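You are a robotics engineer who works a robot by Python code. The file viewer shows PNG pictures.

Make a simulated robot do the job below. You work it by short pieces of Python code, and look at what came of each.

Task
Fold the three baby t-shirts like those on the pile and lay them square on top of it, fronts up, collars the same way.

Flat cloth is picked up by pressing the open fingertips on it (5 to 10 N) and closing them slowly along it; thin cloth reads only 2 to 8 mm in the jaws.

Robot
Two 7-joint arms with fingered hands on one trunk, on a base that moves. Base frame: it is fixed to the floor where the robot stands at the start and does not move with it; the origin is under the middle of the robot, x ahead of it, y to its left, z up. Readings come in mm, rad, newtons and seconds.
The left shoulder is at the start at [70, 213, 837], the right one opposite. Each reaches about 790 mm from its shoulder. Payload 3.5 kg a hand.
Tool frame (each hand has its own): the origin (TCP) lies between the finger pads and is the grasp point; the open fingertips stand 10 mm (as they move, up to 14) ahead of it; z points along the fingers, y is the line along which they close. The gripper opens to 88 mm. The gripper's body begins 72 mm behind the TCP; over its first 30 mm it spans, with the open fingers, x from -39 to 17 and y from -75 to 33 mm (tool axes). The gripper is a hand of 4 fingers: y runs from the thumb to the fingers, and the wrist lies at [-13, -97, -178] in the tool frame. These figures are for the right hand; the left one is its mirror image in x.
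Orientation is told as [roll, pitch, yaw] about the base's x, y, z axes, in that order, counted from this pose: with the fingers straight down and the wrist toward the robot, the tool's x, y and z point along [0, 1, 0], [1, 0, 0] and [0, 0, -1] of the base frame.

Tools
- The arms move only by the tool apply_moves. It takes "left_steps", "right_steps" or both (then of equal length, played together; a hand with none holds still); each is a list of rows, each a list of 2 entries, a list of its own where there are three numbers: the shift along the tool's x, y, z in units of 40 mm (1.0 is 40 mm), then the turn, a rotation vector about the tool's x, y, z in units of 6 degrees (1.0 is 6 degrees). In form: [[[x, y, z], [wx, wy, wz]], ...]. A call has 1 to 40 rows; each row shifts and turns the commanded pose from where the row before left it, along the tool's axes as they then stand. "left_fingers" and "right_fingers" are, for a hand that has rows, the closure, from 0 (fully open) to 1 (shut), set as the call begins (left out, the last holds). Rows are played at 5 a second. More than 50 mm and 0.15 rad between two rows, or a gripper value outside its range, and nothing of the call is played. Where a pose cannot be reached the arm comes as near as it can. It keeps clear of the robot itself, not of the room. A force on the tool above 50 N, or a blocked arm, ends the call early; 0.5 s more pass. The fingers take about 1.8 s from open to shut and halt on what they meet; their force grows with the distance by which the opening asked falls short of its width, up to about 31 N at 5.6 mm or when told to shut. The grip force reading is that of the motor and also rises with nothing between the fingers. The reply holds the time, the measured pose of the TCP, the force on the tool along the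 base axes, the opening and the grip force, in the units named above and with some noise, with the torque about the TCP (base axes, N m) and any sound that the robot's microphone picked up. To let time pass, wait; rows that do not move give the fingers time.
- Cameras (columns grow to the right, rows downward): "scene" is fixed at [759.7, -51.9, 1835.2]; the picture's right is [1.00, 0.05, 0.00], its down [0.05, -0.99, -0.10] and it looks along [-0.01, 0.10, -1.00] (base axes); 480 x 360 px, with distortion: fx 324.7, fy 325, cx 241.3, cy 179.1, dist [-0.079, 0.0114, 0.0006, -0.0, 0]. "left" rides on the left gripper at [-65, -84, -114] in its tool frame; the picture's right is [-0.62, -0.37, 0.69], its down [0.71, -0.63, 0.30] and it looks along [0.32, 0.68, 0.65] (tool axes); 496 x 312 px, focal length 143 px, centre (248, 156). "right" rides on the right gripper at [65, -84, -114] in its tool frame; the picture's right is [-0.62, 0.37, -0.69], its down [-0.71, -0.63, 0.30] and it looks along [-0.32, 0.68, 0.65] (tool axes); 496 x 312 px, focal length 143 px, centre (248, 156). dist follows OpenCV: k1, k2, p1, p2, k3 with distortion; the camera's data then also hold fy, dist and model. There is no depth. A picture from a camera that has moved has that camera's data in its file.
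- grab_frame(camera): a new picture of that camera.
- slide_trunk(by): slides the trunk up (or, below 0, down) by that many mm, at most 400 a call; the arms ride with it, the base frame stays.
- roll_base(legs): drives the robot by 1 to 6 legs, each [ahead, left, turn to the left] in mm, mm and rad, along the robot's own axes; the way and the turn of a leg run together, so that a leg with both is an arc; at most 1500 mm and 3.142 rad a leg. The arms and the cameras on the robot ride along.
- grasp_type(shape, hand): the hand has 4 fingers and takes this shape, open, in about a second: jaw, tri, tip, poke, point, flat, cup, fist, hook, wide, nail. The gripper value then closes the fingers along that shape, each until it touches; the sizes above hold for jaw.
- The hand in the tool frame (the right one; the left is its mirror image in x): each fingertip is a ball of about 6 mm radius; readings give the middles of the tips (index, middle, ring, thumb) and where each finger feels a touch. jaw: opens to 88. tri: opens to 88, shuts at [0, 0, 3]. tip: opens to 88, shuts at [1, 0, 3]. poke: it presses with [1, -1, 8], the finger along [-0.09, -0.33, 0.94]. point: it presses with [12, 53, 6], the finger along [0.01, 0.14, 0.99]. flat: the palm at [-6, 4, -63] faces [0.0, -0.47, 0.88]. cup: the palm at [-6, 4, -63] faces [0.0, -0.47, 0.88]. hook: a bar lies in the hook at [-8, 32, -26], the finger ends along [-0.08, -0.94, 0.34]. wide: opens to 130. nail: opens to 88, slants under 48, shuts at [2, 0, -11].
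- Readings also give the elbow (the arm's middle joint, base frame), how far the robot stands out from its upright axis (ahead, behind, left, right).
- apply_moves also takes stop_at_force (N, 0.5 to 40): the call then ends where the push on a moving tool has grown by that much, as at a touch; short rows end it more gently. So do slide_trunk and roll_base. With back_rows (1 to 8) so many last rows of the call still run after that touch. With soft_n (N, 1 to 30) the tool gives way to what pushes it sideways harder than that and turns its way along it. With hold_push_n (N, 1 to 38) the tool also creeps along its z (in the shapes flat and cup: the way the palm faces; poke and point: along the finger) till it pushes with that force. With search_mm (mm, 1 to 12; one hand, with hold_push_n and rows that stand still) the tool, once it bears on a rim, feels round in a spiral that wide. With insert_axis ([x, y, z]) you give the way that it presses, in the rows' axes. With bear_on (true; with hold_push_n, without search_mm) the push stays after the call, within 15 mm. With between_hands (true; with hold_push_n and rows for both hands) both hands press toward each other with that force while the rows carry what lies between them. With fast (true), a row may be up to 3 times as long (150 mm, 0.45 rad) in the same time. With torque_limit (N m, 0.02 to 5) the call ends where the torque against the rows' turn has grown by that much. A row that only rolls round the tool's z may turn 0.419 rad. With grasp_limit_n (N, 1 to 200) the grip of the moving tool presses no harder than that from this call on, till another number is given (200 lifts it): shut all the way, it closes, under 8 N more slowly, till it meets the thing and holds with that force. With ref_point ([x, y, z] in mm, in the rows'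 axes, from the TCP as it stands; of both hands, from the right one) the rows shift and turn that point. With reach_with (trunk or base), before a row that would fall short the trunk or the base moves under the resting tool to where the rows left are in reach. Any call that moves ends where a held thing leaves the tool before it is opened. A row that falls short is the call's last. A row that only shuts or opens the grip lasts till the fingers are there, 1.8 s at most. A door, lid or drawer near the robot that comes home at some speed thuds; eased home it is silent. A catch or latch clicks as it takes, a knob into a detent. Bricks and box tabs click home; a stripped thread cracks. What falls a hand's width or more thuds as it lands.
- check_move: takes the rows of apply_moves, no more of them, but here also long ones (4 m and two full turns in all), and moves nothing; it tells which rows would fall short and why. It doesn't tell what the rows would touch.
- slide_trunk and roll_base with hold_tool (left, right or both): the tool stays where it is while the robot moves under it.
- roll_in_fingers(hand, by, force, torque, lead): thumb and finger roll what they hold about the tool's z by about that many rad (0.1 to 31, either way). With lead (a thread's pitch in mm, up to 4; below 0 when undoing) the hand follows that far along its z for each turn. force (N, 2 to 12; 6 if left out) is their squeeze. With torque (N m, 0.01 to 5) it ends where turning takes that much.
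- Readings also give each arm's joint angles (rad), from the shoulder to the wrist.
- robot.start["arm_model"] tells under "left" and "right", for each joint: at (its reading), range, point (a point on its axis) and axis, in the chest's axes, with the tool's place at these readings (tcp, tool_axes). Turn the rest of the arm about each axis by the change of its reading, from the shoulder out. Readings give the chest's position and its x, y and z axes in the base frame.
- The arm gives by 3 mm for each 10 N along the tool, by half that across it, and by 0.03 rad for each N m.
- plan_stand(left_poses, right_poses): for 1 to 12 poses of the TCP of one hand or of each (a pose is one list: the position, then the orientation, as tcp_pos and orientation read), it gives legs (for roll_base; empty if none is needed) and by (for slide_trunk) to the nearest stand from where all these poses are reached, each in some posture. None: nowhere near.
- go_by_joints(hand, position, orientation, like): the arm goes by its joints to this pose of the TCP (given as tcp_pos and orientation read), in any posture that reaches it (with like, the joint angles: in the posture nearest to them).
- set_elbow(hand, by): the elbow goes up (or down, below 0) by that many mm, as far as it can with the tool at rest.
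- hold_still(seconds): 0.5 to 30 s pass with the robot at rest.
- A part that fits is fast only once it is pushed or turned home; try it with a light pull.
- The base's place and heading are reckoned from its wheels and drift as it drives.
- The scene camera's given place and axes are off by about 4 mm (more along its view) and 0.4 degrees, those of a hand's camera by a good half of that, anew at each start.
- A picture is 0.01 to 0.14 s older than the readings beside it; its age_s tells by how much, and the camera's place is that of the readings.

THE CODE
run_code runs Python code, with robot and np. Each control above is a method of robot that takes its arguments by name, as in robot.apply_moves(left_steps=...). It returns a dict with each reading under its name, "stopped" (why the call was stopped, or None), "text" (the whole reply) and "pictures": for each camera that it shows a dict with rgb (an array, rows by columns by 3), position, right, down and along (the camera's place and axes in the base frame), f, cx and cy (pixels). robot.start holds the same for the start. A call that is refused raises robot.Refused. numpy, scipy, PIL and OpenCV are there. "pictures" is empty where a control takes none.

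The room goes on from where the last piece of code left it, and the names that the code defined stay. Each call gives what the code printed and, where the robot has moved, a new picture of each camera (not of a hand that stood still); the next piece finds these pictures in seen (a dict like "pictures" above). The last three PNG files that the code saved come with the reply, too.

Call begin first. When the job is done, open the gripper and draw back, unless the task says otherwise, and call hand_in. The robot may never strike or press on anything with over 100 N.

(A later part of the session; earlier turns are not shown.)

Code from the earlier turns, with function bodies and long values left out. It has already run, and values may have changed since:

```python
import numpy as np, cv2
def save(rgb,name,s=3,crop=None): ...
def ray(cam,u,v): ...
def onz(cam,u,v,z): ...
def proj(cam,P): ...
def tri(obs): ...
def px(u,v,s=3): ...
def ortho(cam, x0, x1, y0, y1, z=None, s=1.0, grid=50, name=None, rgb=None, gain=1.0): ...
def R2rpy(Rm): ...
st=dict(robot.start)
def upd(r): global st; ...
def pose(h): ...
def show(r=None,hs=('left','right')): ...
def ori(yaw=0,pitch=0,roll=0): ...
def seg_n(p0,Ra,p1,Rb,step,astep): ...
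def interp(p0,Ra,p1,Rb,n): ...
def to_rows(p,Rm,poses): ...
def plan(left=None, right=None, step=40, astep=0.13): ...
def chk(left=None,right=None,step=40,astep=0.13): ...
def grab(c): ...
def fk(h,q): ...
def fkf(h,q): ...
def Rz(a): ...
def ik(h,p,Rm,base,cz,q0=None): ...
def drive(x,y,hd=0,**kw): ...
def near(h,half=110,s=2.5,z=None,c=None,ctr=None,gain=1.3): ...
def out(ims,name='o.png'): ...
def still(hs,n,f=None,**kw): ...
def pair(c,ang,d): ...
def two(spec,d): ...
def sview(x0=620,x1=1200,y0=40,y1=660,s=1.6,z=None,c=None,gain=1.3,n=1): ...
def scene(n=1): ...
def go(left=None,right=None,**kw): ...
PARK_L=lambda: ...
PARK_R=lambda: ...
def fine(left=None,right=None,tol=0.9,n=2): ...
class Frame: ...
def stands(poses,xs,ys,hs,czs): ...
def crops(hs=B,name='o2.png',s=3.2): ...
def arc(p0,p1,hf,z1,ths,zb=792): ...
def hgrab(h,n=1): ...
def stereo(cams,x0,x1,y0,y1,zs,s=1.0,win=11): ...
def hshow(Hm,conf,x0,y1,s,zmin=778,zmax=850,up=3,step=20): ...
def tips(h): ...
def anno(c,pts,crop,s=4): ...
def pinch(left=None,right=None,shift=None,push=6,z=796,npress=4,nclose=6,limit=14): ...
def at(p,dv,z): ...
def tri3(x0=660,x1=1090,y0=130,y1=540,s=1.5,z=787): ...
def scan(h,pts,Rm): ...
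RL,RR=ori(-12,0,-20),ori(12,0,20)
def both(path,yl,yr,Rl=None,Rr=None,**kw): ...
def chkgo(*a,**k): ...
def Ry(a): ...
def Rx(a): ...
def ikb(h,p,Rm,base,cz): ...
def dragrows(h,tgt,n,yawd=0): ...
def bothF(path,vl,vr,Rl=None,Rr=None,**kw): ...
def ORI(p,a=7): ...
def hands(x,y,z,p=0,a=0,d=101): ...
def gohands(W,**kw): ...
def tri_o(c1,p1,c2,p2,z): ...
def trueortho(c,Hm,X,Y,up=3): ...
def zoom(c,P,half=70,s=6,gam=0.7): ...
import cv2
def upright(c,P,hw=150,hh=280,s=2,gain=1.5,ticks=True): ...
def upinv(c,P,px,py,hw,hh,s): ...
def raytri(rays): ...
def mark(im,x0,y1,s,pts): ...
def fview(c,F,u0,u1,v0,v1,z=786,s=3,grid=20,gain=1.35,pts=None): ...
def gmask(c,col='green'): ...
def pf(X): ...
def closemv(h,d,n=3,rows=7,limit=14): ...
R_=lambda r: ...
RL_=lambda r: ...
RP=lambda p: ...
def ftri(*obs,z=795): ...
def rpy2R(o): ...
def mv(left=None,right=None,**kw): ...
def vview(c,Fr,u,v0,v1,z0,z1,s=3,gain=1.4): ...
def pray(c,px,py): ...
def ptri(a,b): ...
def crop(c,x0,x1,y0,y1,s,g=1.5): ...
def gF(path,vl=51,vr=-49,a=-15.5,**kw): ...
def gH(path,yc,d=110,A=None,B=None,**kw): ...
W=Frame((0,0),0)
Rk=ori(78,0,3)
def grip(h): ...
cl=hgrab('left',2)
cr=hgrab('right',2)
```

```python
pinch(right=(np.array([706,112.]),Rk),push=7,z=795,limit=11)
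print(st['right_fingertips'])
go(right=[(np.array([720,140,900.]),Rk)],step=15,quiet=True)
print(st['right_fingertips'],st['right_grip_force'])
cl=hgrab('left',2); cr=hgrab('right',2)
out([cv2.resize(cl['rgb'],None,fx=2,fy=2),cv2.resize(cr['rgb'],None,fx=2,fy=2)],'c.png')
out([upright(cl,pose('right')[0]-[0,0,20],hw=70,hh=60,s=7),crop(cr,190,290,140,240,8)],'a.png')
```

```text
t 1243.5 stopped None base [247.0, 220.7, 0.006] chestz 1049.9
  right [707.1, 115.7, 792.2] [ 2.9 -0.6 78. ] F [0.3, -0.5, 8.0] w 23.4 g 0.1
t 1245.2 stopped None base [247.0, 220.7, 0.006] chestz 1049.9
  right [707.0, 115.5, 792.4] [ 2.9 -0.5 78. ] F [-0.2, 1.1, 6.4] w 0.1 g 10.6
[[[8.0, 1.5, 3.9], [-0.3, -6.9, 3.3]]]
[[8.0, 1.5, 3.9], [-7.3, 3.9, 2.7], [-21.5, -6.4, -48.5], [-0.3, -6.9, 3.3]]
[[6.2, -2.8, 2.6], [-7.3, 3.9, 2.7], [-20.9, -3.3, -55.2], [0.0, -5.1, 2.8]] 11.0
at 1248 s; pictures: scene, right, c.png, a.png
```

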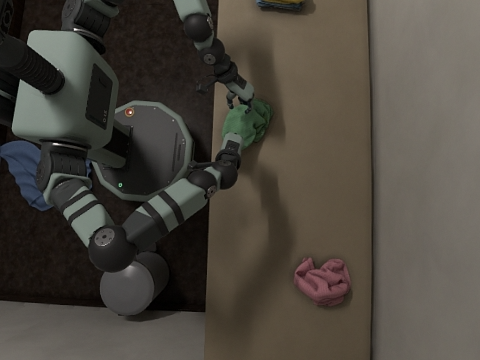

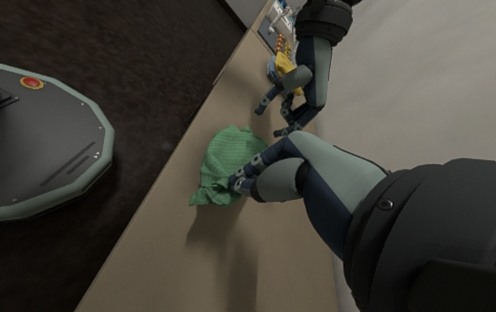

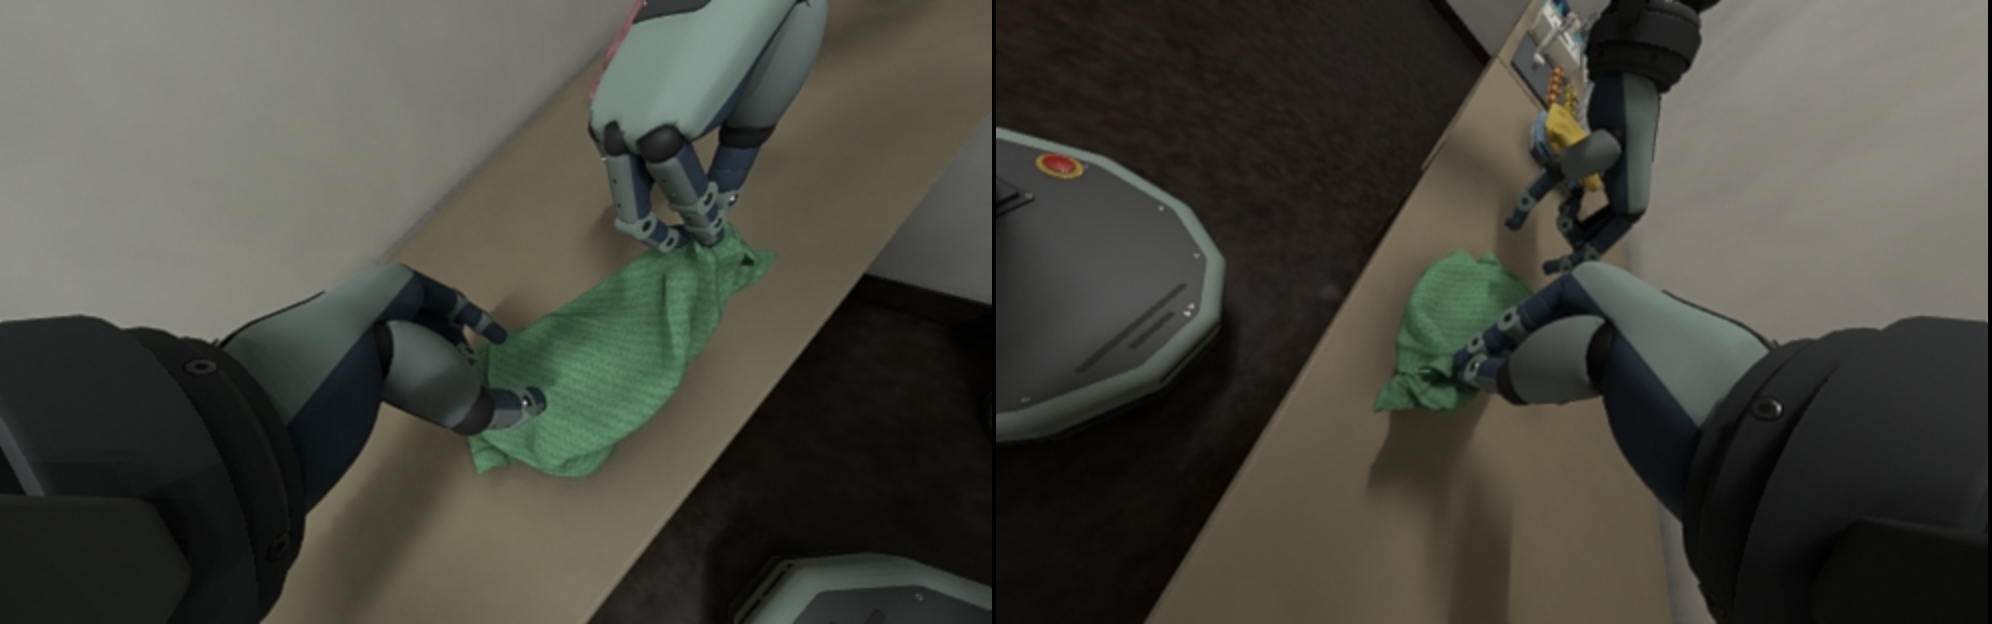

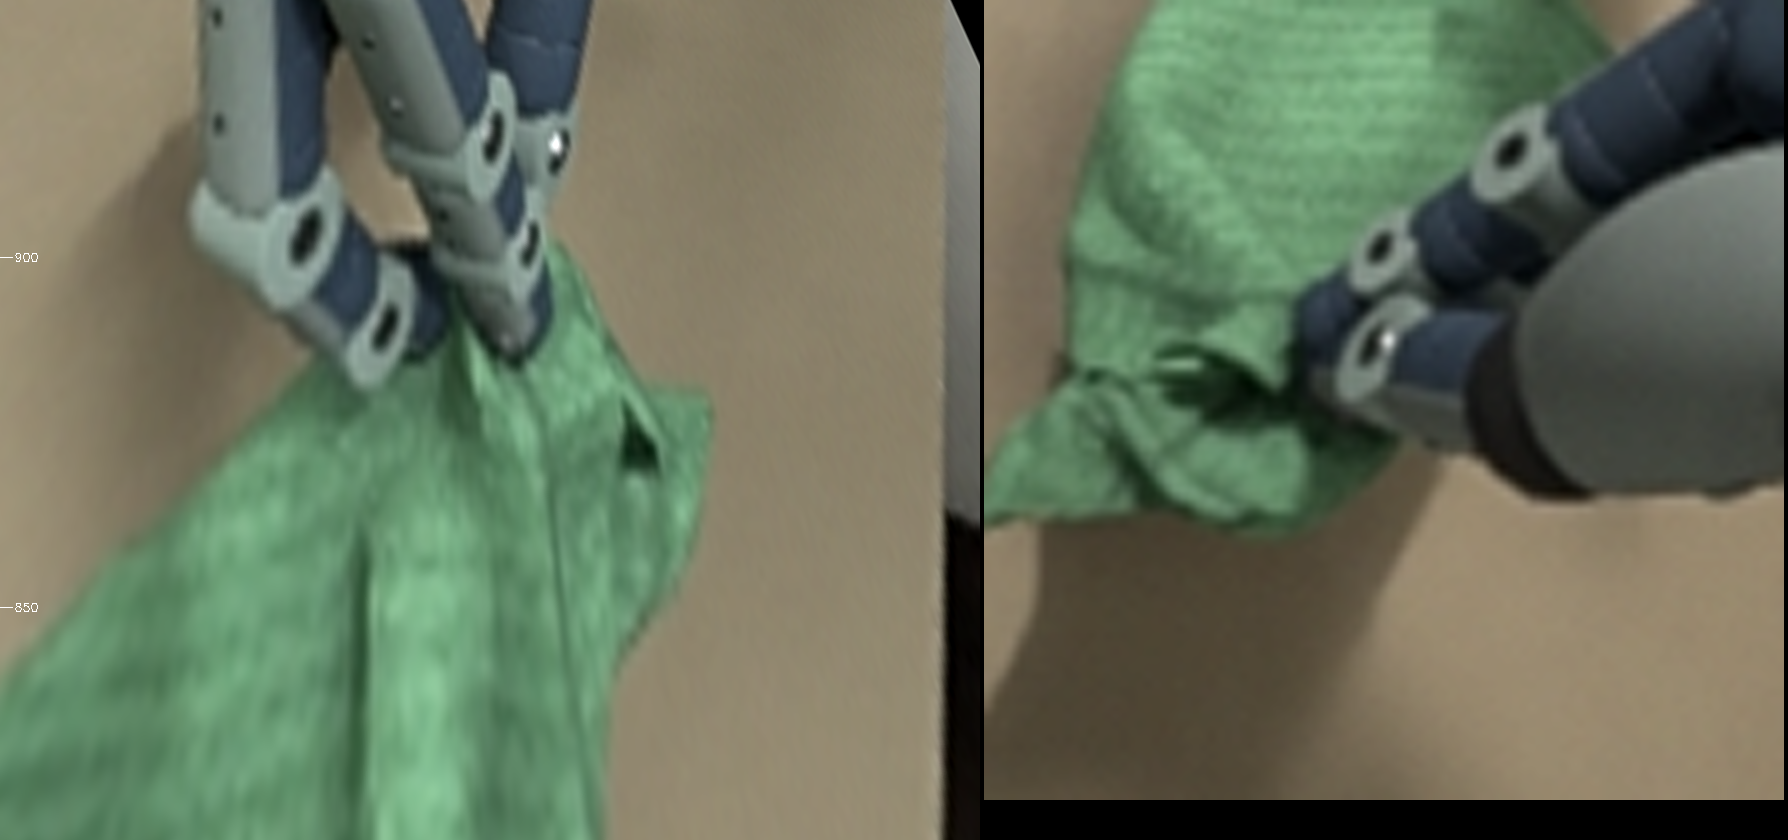

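```python
go(left=[(np.array([740,360,940.]),RL),(np.array([740,400,980.]),RL)],right=[(np.array([745,160,960.]),ori(60,0,5)),(np.array([760,150,1025.]),ori(30,0,15))],step=20,quiet=True)
print(st['right_fingertips'],st['right_grip_force'])
upd(robot.slide_trunk(by=200)); print(st['right_fingertips'],st['right_grip_force'])
drive(330,330,0); upd(robot.hold_still(seconds=1.5)); show(); print(st['right_fingertips'],st['right_grip_force'])
cl=hgrab('left',2); cr=hgrab('right',2)
out([cv2.resize(cl['rgb'],None,fx=2,fy=2),cv2.resize(cr['rgb'],None,fx=2,fy=2)],'c.png')
```

```text
[[6.2, -2.8, 2.6], [-7.3, 3.9, 2.7], [-20.9, -3.3, -55.2], [0.1, -4.5, 2.7]] 10.8
[[6.2, -2.8, 2.6], [-7.3, 3.9, 2.7], [-20.9, -3.3, -55.2], [0.1, -4.5, 2.7]] 10.9
base [327.3, 328.9, 0.01] None
t 1257.6 stopped None base [327.2, 328.7, 0.01] chestz 1250.3
  left [821.6, 511.7, 1180.6] [-20.1   0.3 -12. ] F [-0.1, -0.2, 0.1] w 34.0 g 0.1
  right [842.6, 263.8, 1225.3] [14.6  0.1 29.7] F [-0.2, 0.3, -1.0] w 0.1 g 11.4
[[6.2, -2.8, 2.6], [-7.3, 3.9, 2.7], [-20.9, -3.3, -55.2], [0.1, -4.5, 2.7]] 11.4
at 1258 s; pictures: scene, right, left, c.png
```

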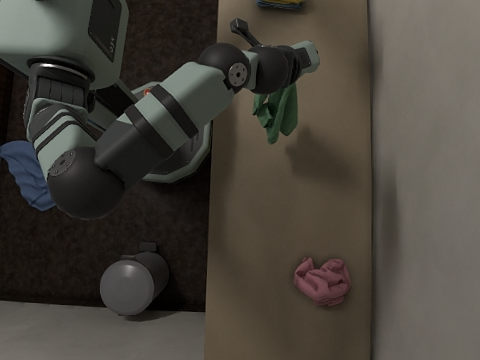

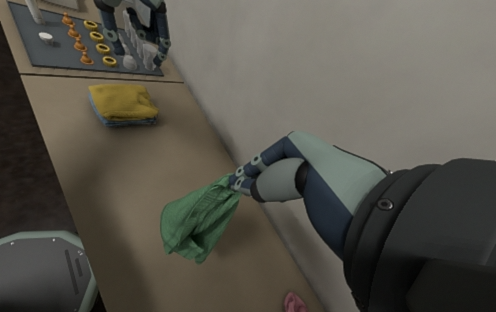

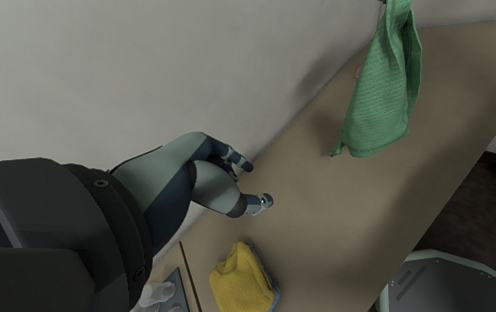

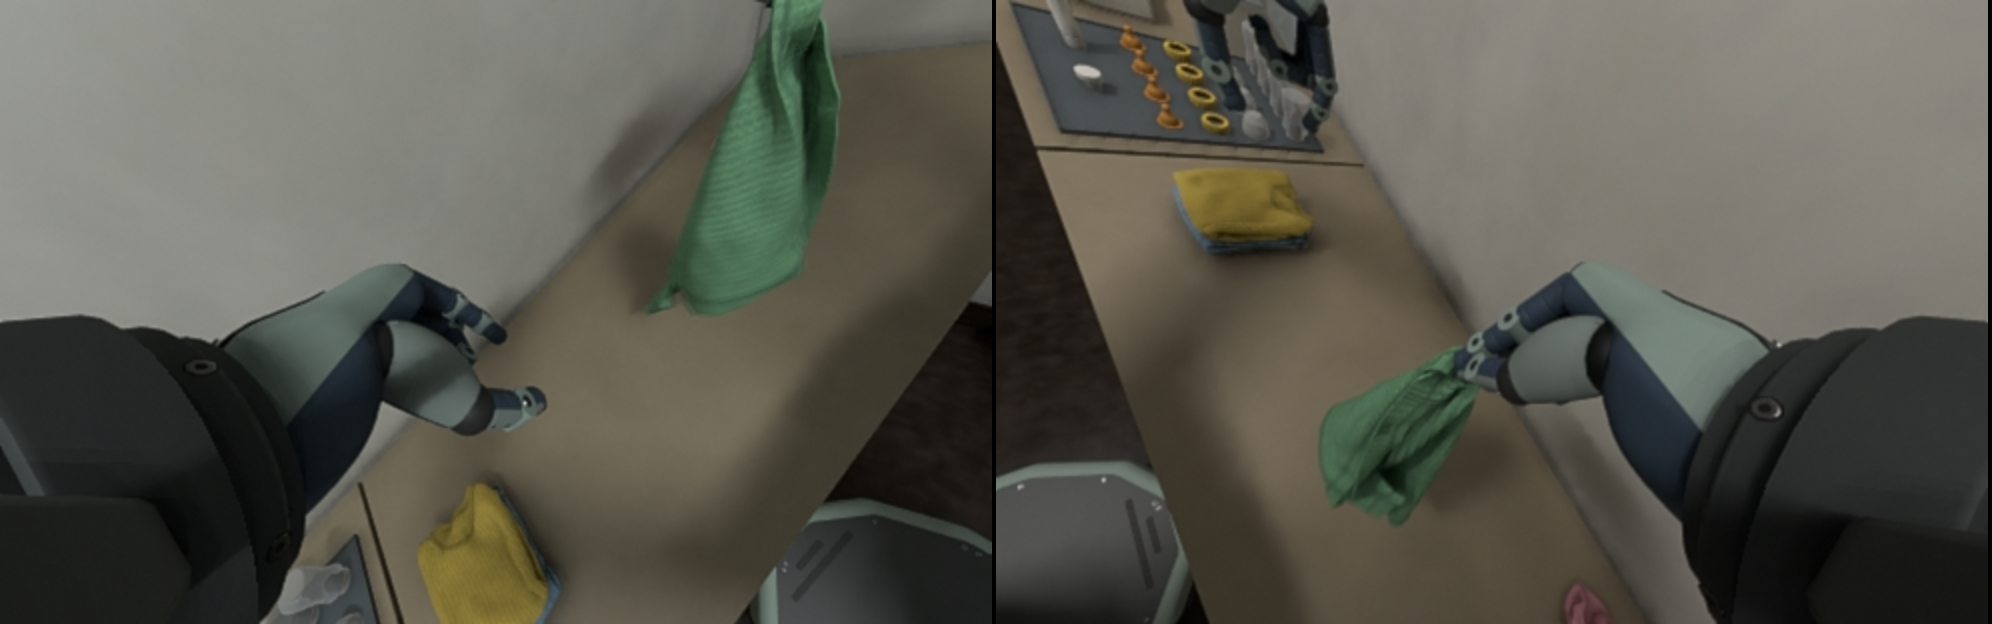

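```python
Rl_=ori(35,0,-60); Pr_=np.array([850,250,1228.]); Rr_=ori(-72,-5,18)
go(left=[(np.array([820,450,1080.]),ori(0,0,-45)),(np.array([810,410,1020.]),Rl_)],right=[(np.array([845,240,1228.]),ori(-25,0,18)),(Pr_,Rr_)],step=18,astep=0.09,quiet=True); upd(robot.hold_still(seconds=2.5)); show(); print(st['right_fingertips'])
cl=hgrab('left',2); cr=hgrab('right',2)
Pq=np.array([840,280,1020.])
out([upright(cl,Pq,hw=110,hh=120,s=4),crop(cr,120,300,150,310,5.5)],'a.png')
out([cv2.resize(cl['rgb'],None,fx=2,fy=2),cv2.resize(cr['rgb'],None,fx=2,fy=2)],'c.png')
```

```text
t 1268.2 stopped None base [327.2, 328.7, 0.01] chestz 1251.5
  left [810.8, 412.7, 1019.9] [-59.8   0.1  34.8] F [0.6, -0.1, -0.3] w 34.0 g 0.1
  right [849.6, 249.2, 1227.0] [ 18.3  -4.9 -71.8] F [-0.5, 0.1, -0.4] w 0.1 g 10.9
[[6.2, -2.8, 2.6], [-7.3, 3.9, 2.7], [-20.9, -3.3, -55.2], [0.0, -2.8, 1.8]]
at 1268 s; pictures: scene, right, left, a.png, c.png
```

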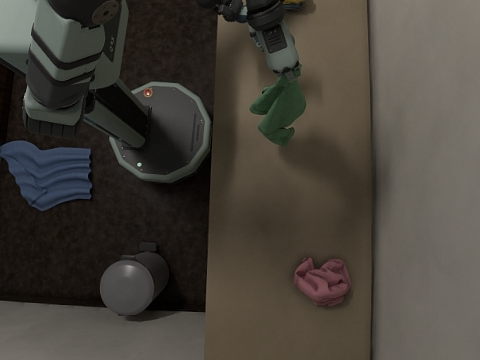

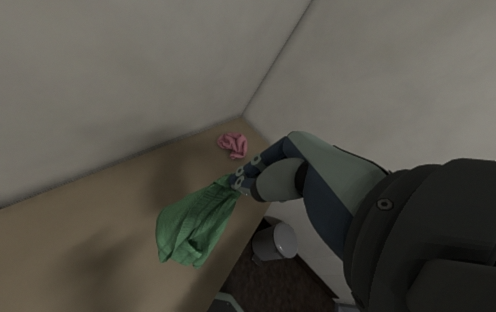

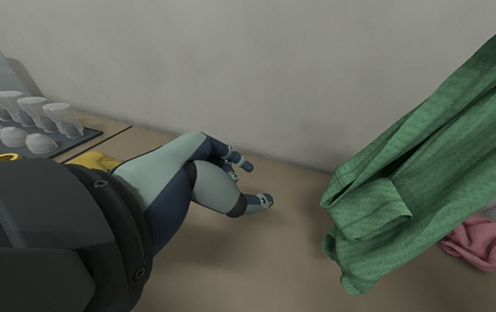

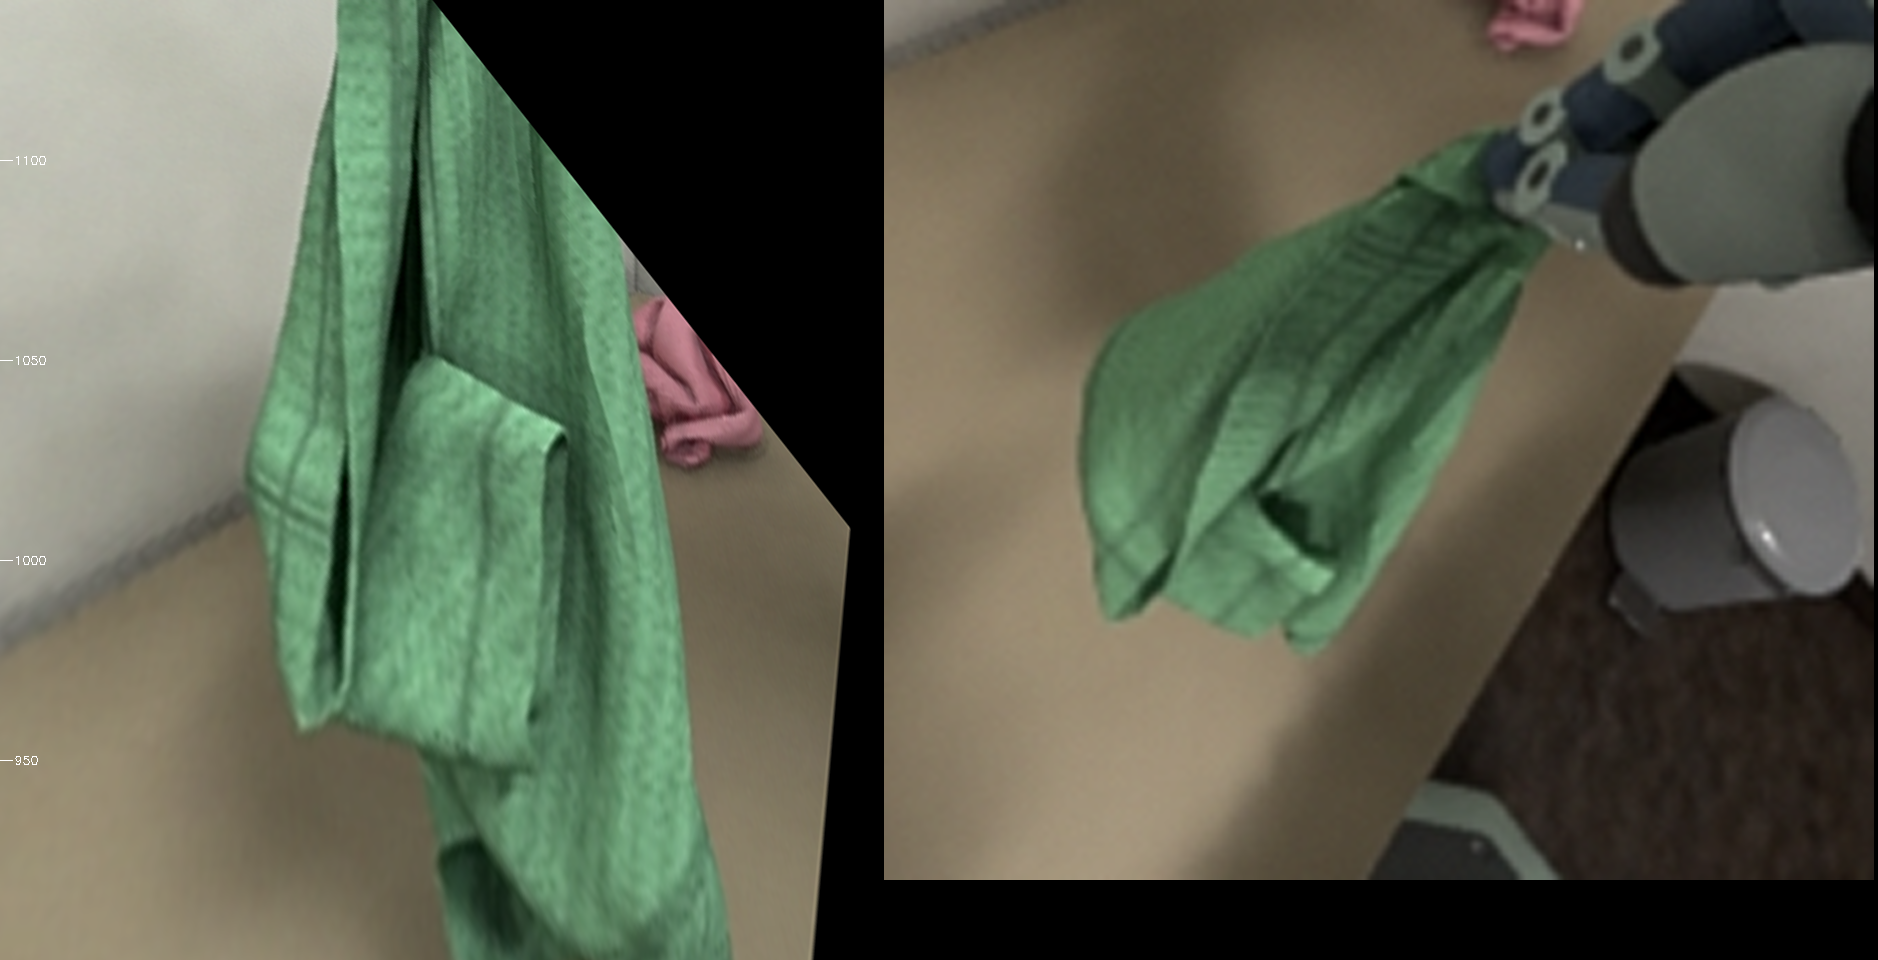

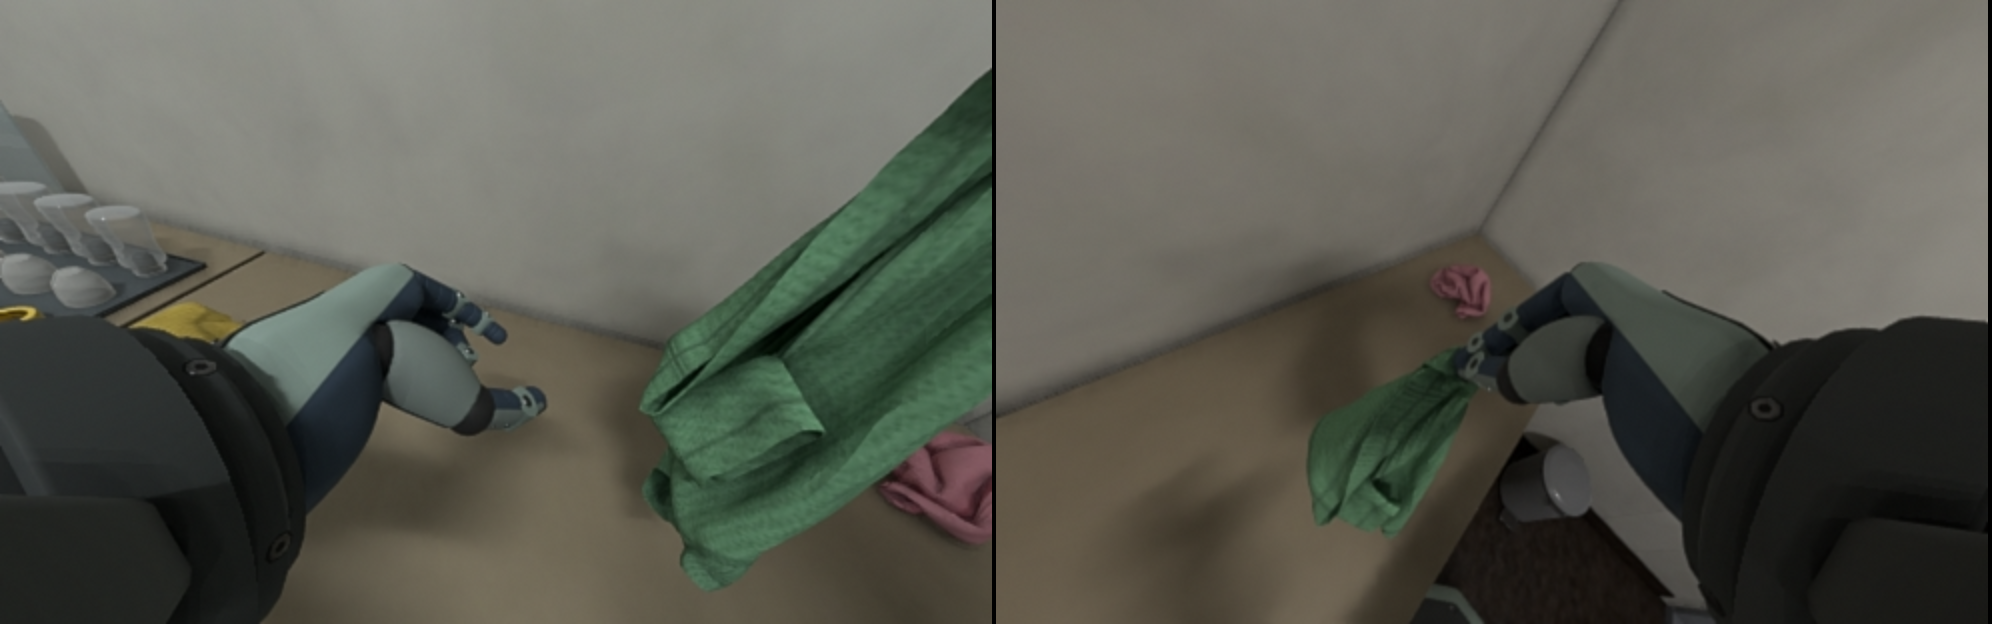

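```python
def rc(px,py): return pray(cr,120+(px-884)/5.5,150+py/5.5)
def ul(px,py): return upinv(cl,Pq,px,py,110,120,4)
print('bottom',raytri([ul(305,728),rc(1112,620)]))
print('inner low',raytri([ul(345,700),rc(1160,590)]))
print('seam edge',raytri([ul(330,540),rc(1140,570)]))
print('seam/hemline',raytri([ul(287,512),rc(1120,540)]))
print('top of gap',raytri([ul(347,440),rc(1172,555)]))
print('sleeve',raytri([ul(562,432),rc(1330,580)]))
print(cl['position'])
```

```text
bottom (array([843.6, 317.3, 980.2]), [1.0, 1.0])
inner low (array([841.4, 304.8, 980.6]), [3.4, 3.4])
seam edge (array([ 849.1,  307.3, 1013.8]), [0.1, 0.1])
seam/hemline (array([ 861.3,  308.8, 1016.1]), [1.7, 1.7])
top of gap (array([ 846.5,  302.9, 1036.6]), [1.2, 1.2])
sleeve (array([ 806.7,  274.5, 1042. ]), [0.3, 0.3])
[ 705.7  419.1 1132.2]
at 1268 s; pictures: none, as the robot has not moved
```

```python
Rl_=ori(48,0,-62)
def thumb_to(h,P,Rm):
    return (np.array(P,float)-Rm@np.array(st[h+'_fingertips'][3]),Rm)
w=[thumb_to('left',p_,Rl_) for p_ in ([812,335,1000],[828,315,990])]
print(chk(left=w+[thumb_to('left',[864,304,1014],Rl_)])['text'][:200])
go(left=w,step=15,quiet=True); fine(left=w[-1])
cl=hgrab('left',2); cr=hgrab('right',2)
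out([crop(cl,210,350,130,260,6.5),crop(cr,100,220,200,310,8)],'a.png'); print(tips('left'))
```

```text
every row is in reach
left fingertips at the last pose, as now bent (base frame): [[895.0, 338.0, 1013.0], [848.0, 346.0, 1027.0], [836.0, 352.0, 1017.0], [864.0, 303.0, 1013.0]]
[[859.38207345 350.44463749 989.21786165]
 [827.84695512 314.65420639 989.25464852]]
at 1271 s; pictures: scene, left, a.png
```

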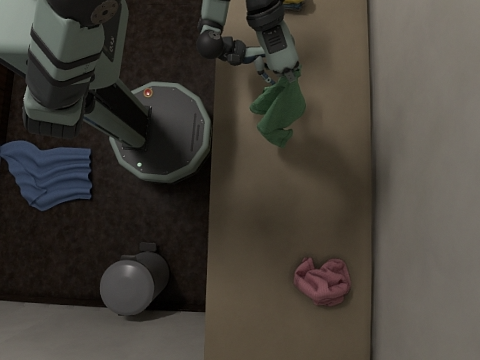

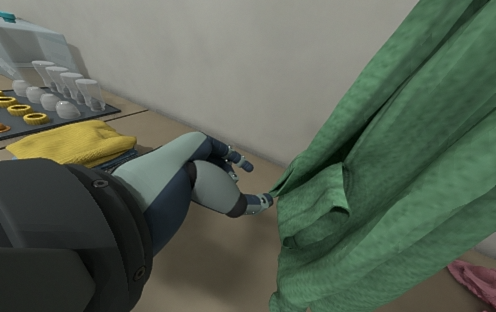

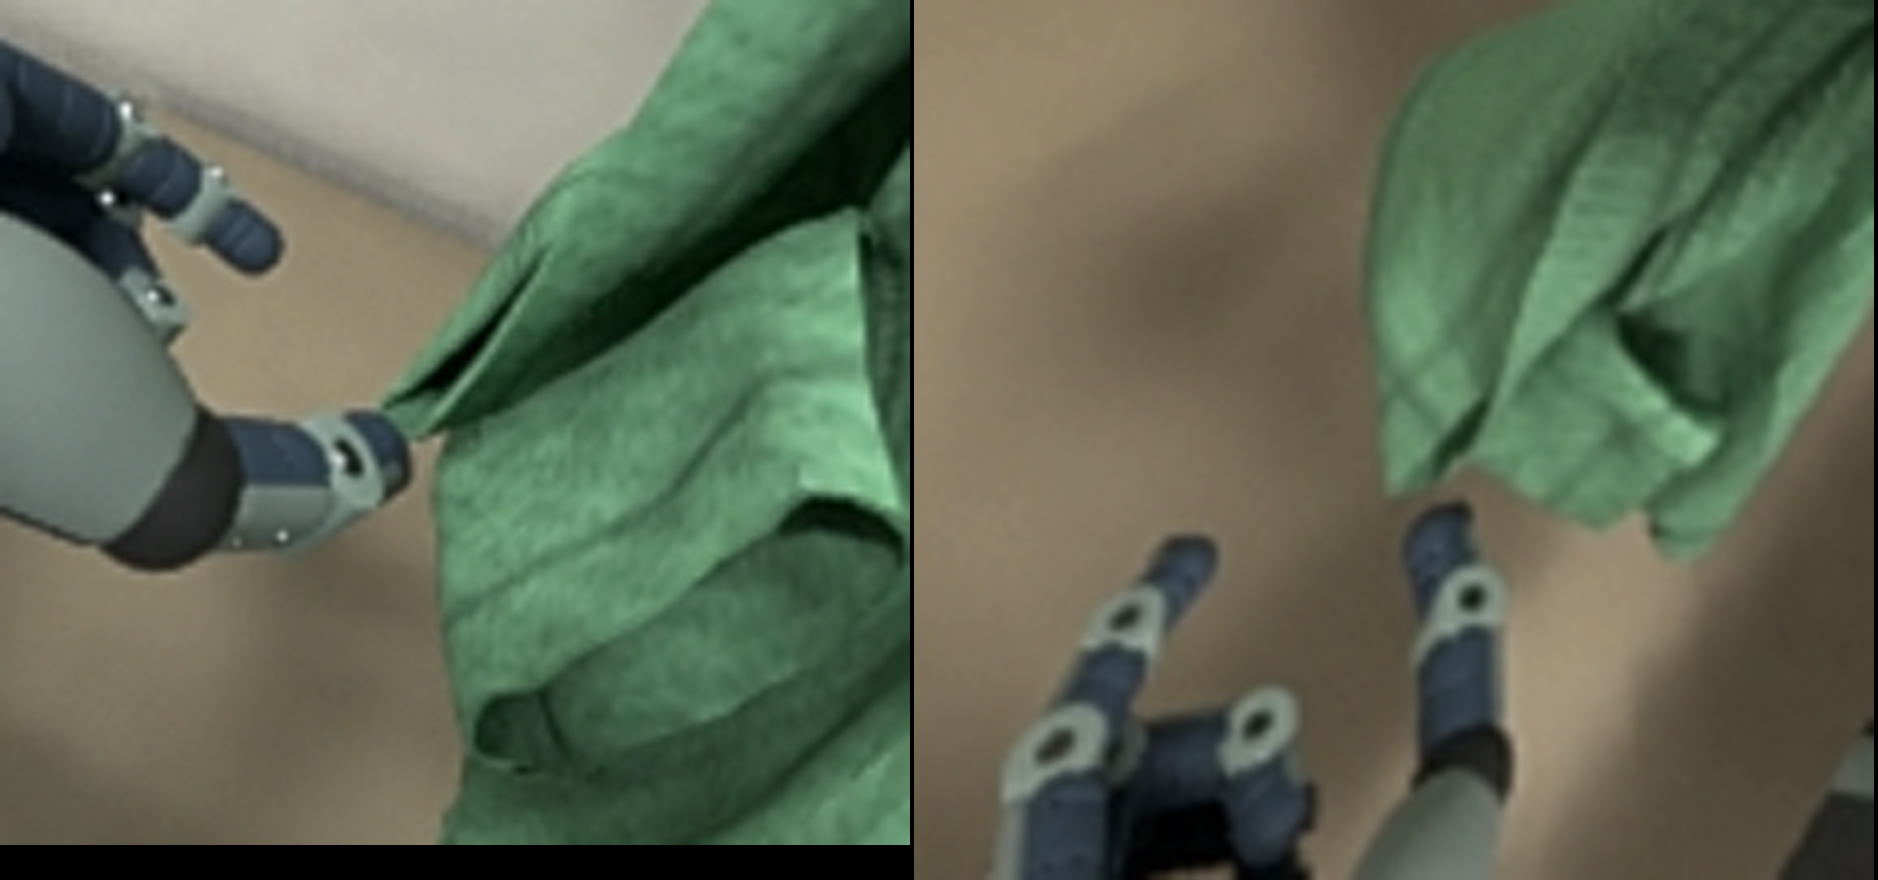

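```python
S_,e=raytri([pray(cl,210+455/6.5,130+385/6.5),pray(cr,100+(1450-914)/8,200+460/8)]); print(S_,e)
print('thumb seen',raytri([pray(cl,210+380/6.5,130+450/6.5),pray(cr,100+(1438-914)/8,200+535/8)]))
w=[thumb_to('left',p_,Rl_) for p_ in (S_+[-10,3,0],S_+[12,-2,0])]
go(left=w,step=6,quiet=True)
cl=hgrab('left',2); cr=hgrab('right',2)
out([crop(cl,210,350,130,260,6.5),crop(cr,100,220,200,310,8)],'a.png'); print(tips('left'))
```

```text
[843.6 308.7 999. ] [1.3, 1.3]
thumb seen (array([832.9, 315.6, 989.9]), [0.2, 0.2])
[[887.88039348 340.94453472 998.89168142]
 [856.34534262 305.15412413 998.97580958]]
at 1272 s; pictures: scene, left, a.png
```

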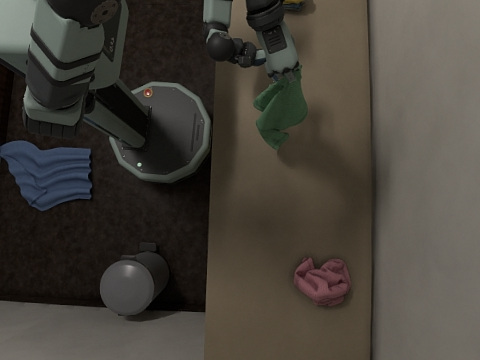

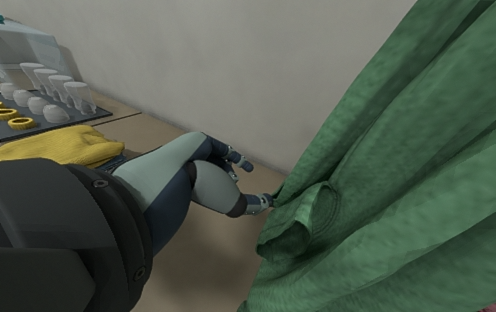

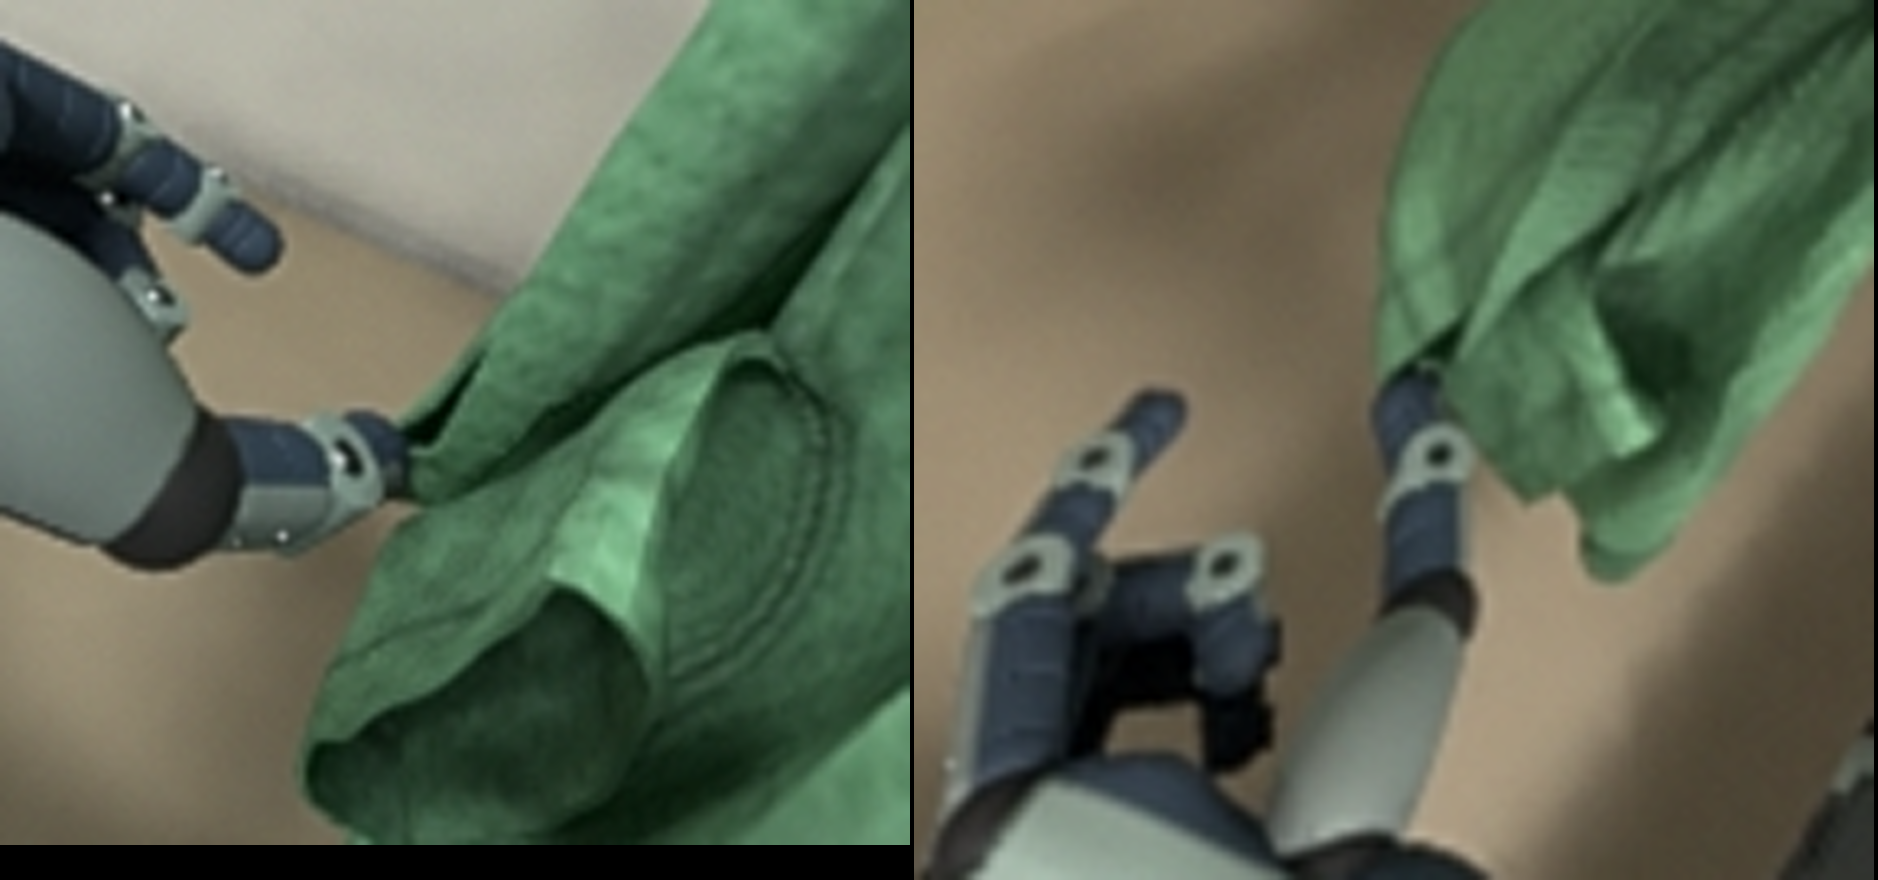

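```python
w=[thumb_to('left',S_+np.array(d_),Rl_) for d_ in ([18,-7,-2],[22,-1,2],[28,-8,0],[32,-2,3],[38,-6,2])]
go(left=w,step=8,quiet=True)
cl=hgrab('left',2); cr=hgrab('right',2)
out([crop(cl,210,350,130,260,6.5),crop(cr,100,220,190,300,8)],'a.png'); print(tips('left'),st['right_fingertips'])
```

```text
[[ 912.7312409   338.07105636 1000.20346941]
 [ 880.83993351  302.59763972 1000.23846247]] [[6.2, -2.8, 2.6], [-7.3, 3.9, 2.7], [-20.9, -3.3, -55.2], [0.0, -2.8, 1.8]]
at 1276 s; pictures: scene, left, a.png
```

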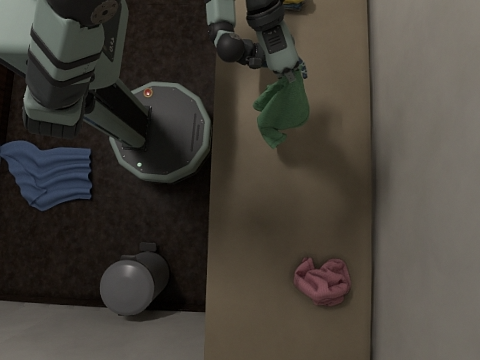

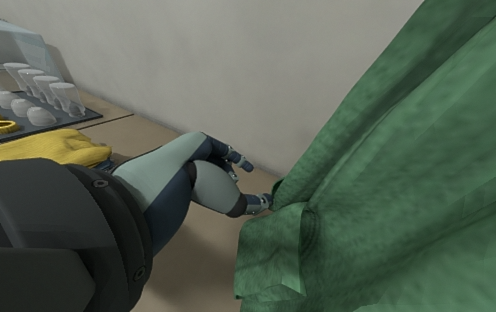

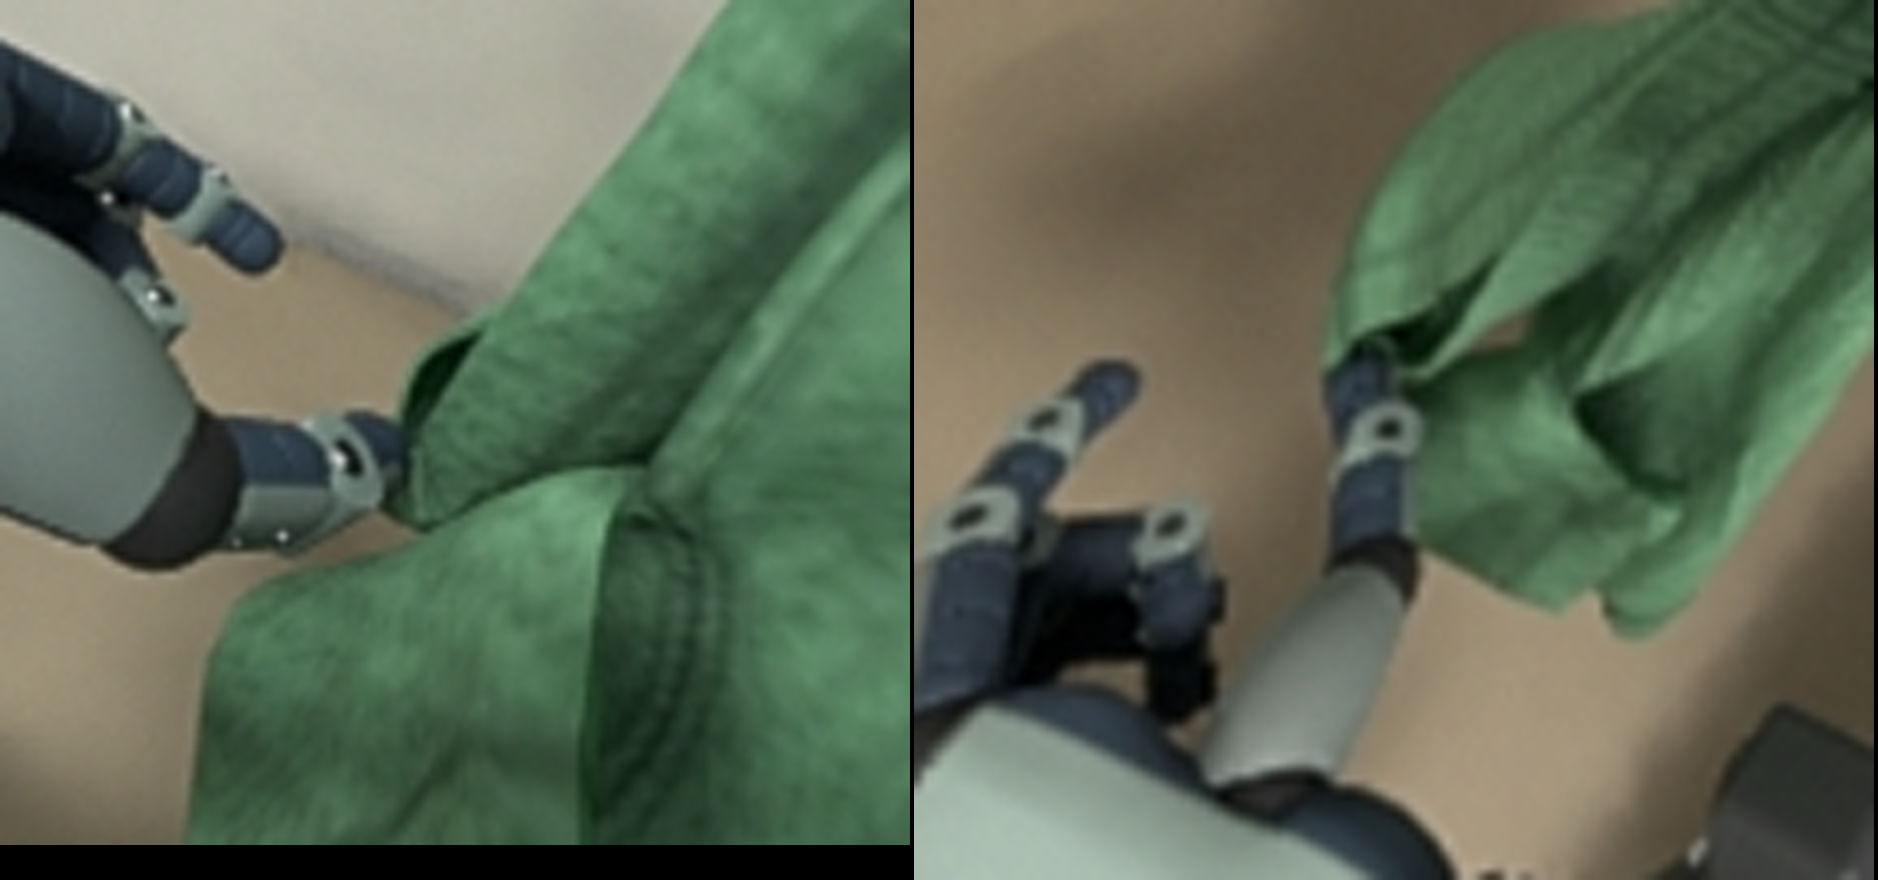

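```python
w=[thumb_to('left',S_+np.array(d_),Rl_) for d_ in ([40,-10,16],[54,-14,18])]
go(left=w,step=30,quiet=True)
cl=hgrab('left',2); cr=hgrab('right',2)
out([crop(cl,210,350,130,260,6.5),crop(cr,100,220,180,290,8)],'a.png'); print(tips('left'),st['right_fingertips'])
```

```text
[[ 929.48039348  330.64453472 1016.39168142]
 [ 897.94534262  294.85412413 1016.47580958]] [[6.2, -2.8, 2.6], [-7.3, 3.9, 2.7], [-20.9, -3.3, -55.2], [0.0, -2.8, 1.8]]
at 1279 s; pictures: scene, left, a.png
```

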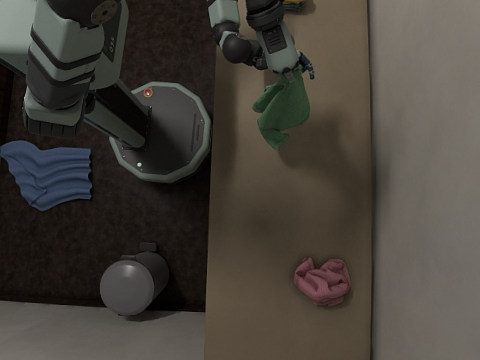

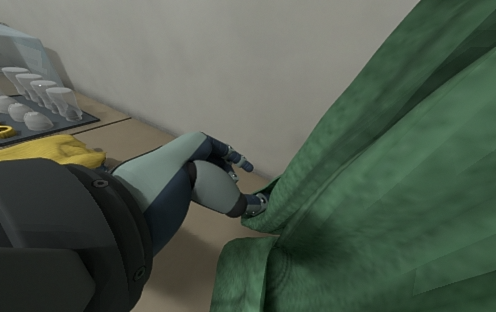

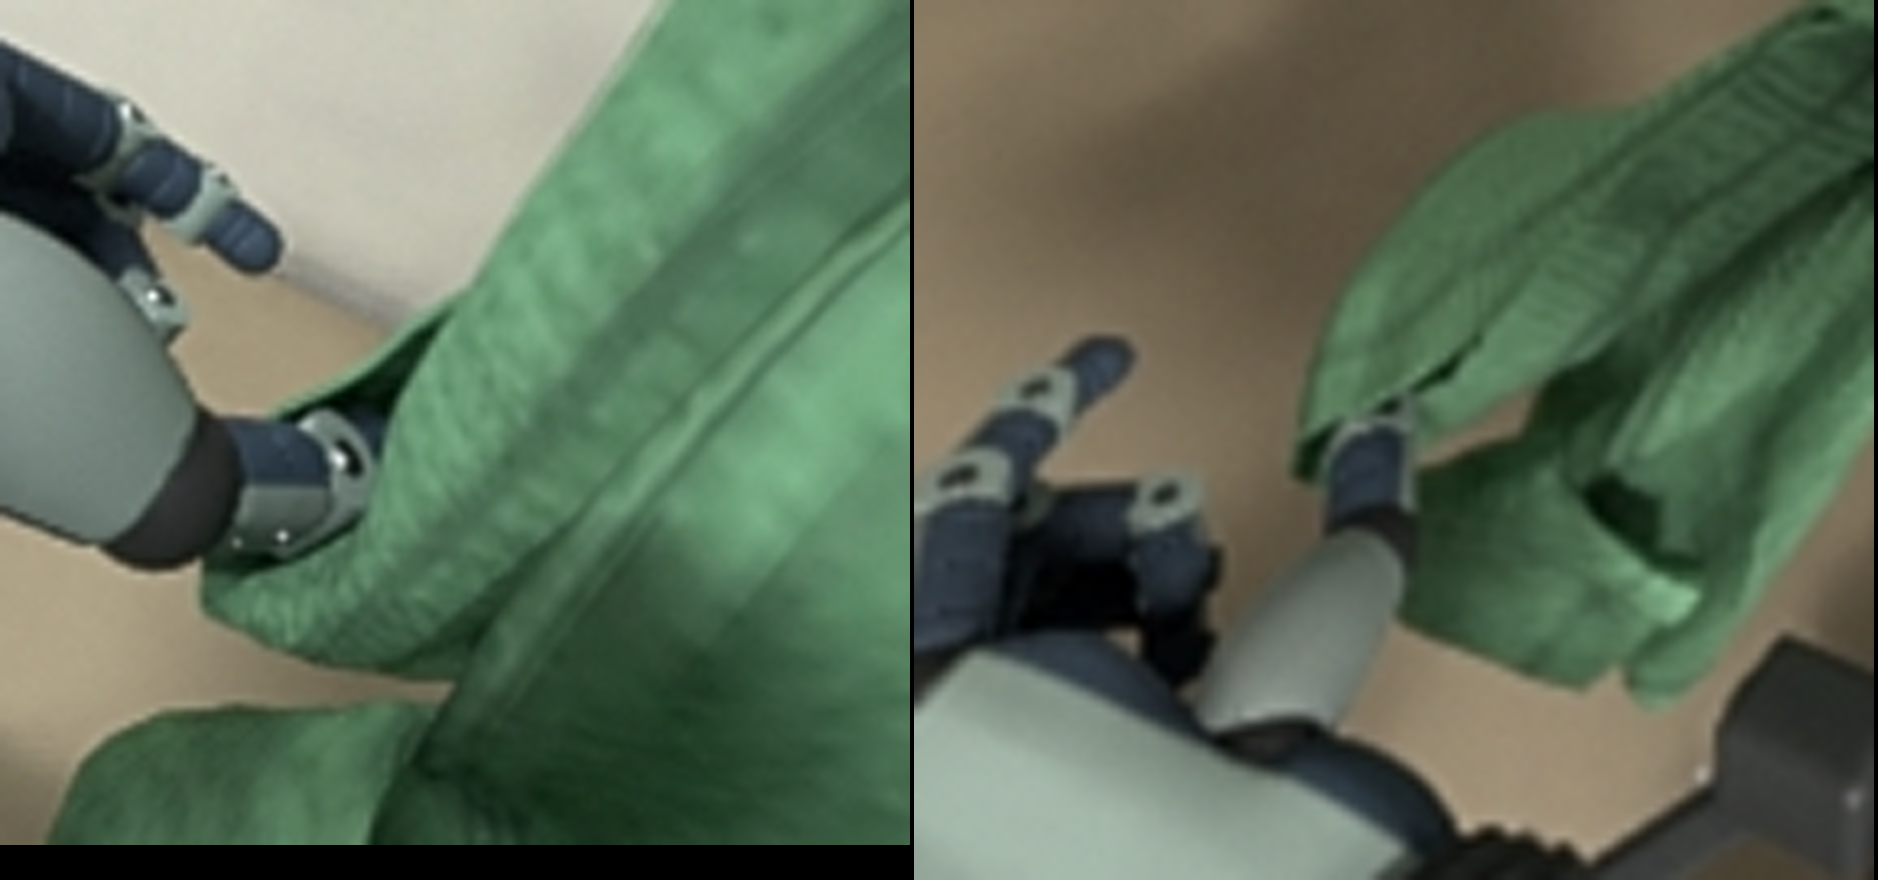

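```python
closemv('left',[-8,-13,1],n=3,rows=8,limit=11); print(grip('left'))
pl=pose('left')[0]
go(left=[(pl+[-30,45,35],ori(38,0,-60))],step=12,quiet=True); print(grip('left'))
cl=hgrab('left',2); cr=hgrab('right',2)
out([crop(cl,210,350,130,260,6.5),crop(cr,80,220,170,310,6.5)],'a.png')
```

```text
t 1282.6 stopped None base [327.2, 328.7, 0.01] chestz 1251.3
  left [903.8, 303.2, 1019.1] [-61.9   0.1  48.1] F [0.0, 0.1, -0.8] w 0.0 g 11.0
[[-1.3, 4.7, 4.4], [1.0, -7.4, 4.1]]
('left', [-1.3, 4.7, 4.4], [1.0, -7.4, 4.1], 'gap', 12.3, 'dx', -2.3, 'g', 11.0)
('left', [-1.3, 4.7, 4.4], [4.1, -4.5, 2.0], 'gap', 10.9, 'dx', -5.4, 'g', 11.2)
at 1285 s; pictures: scene, left, a.png
```

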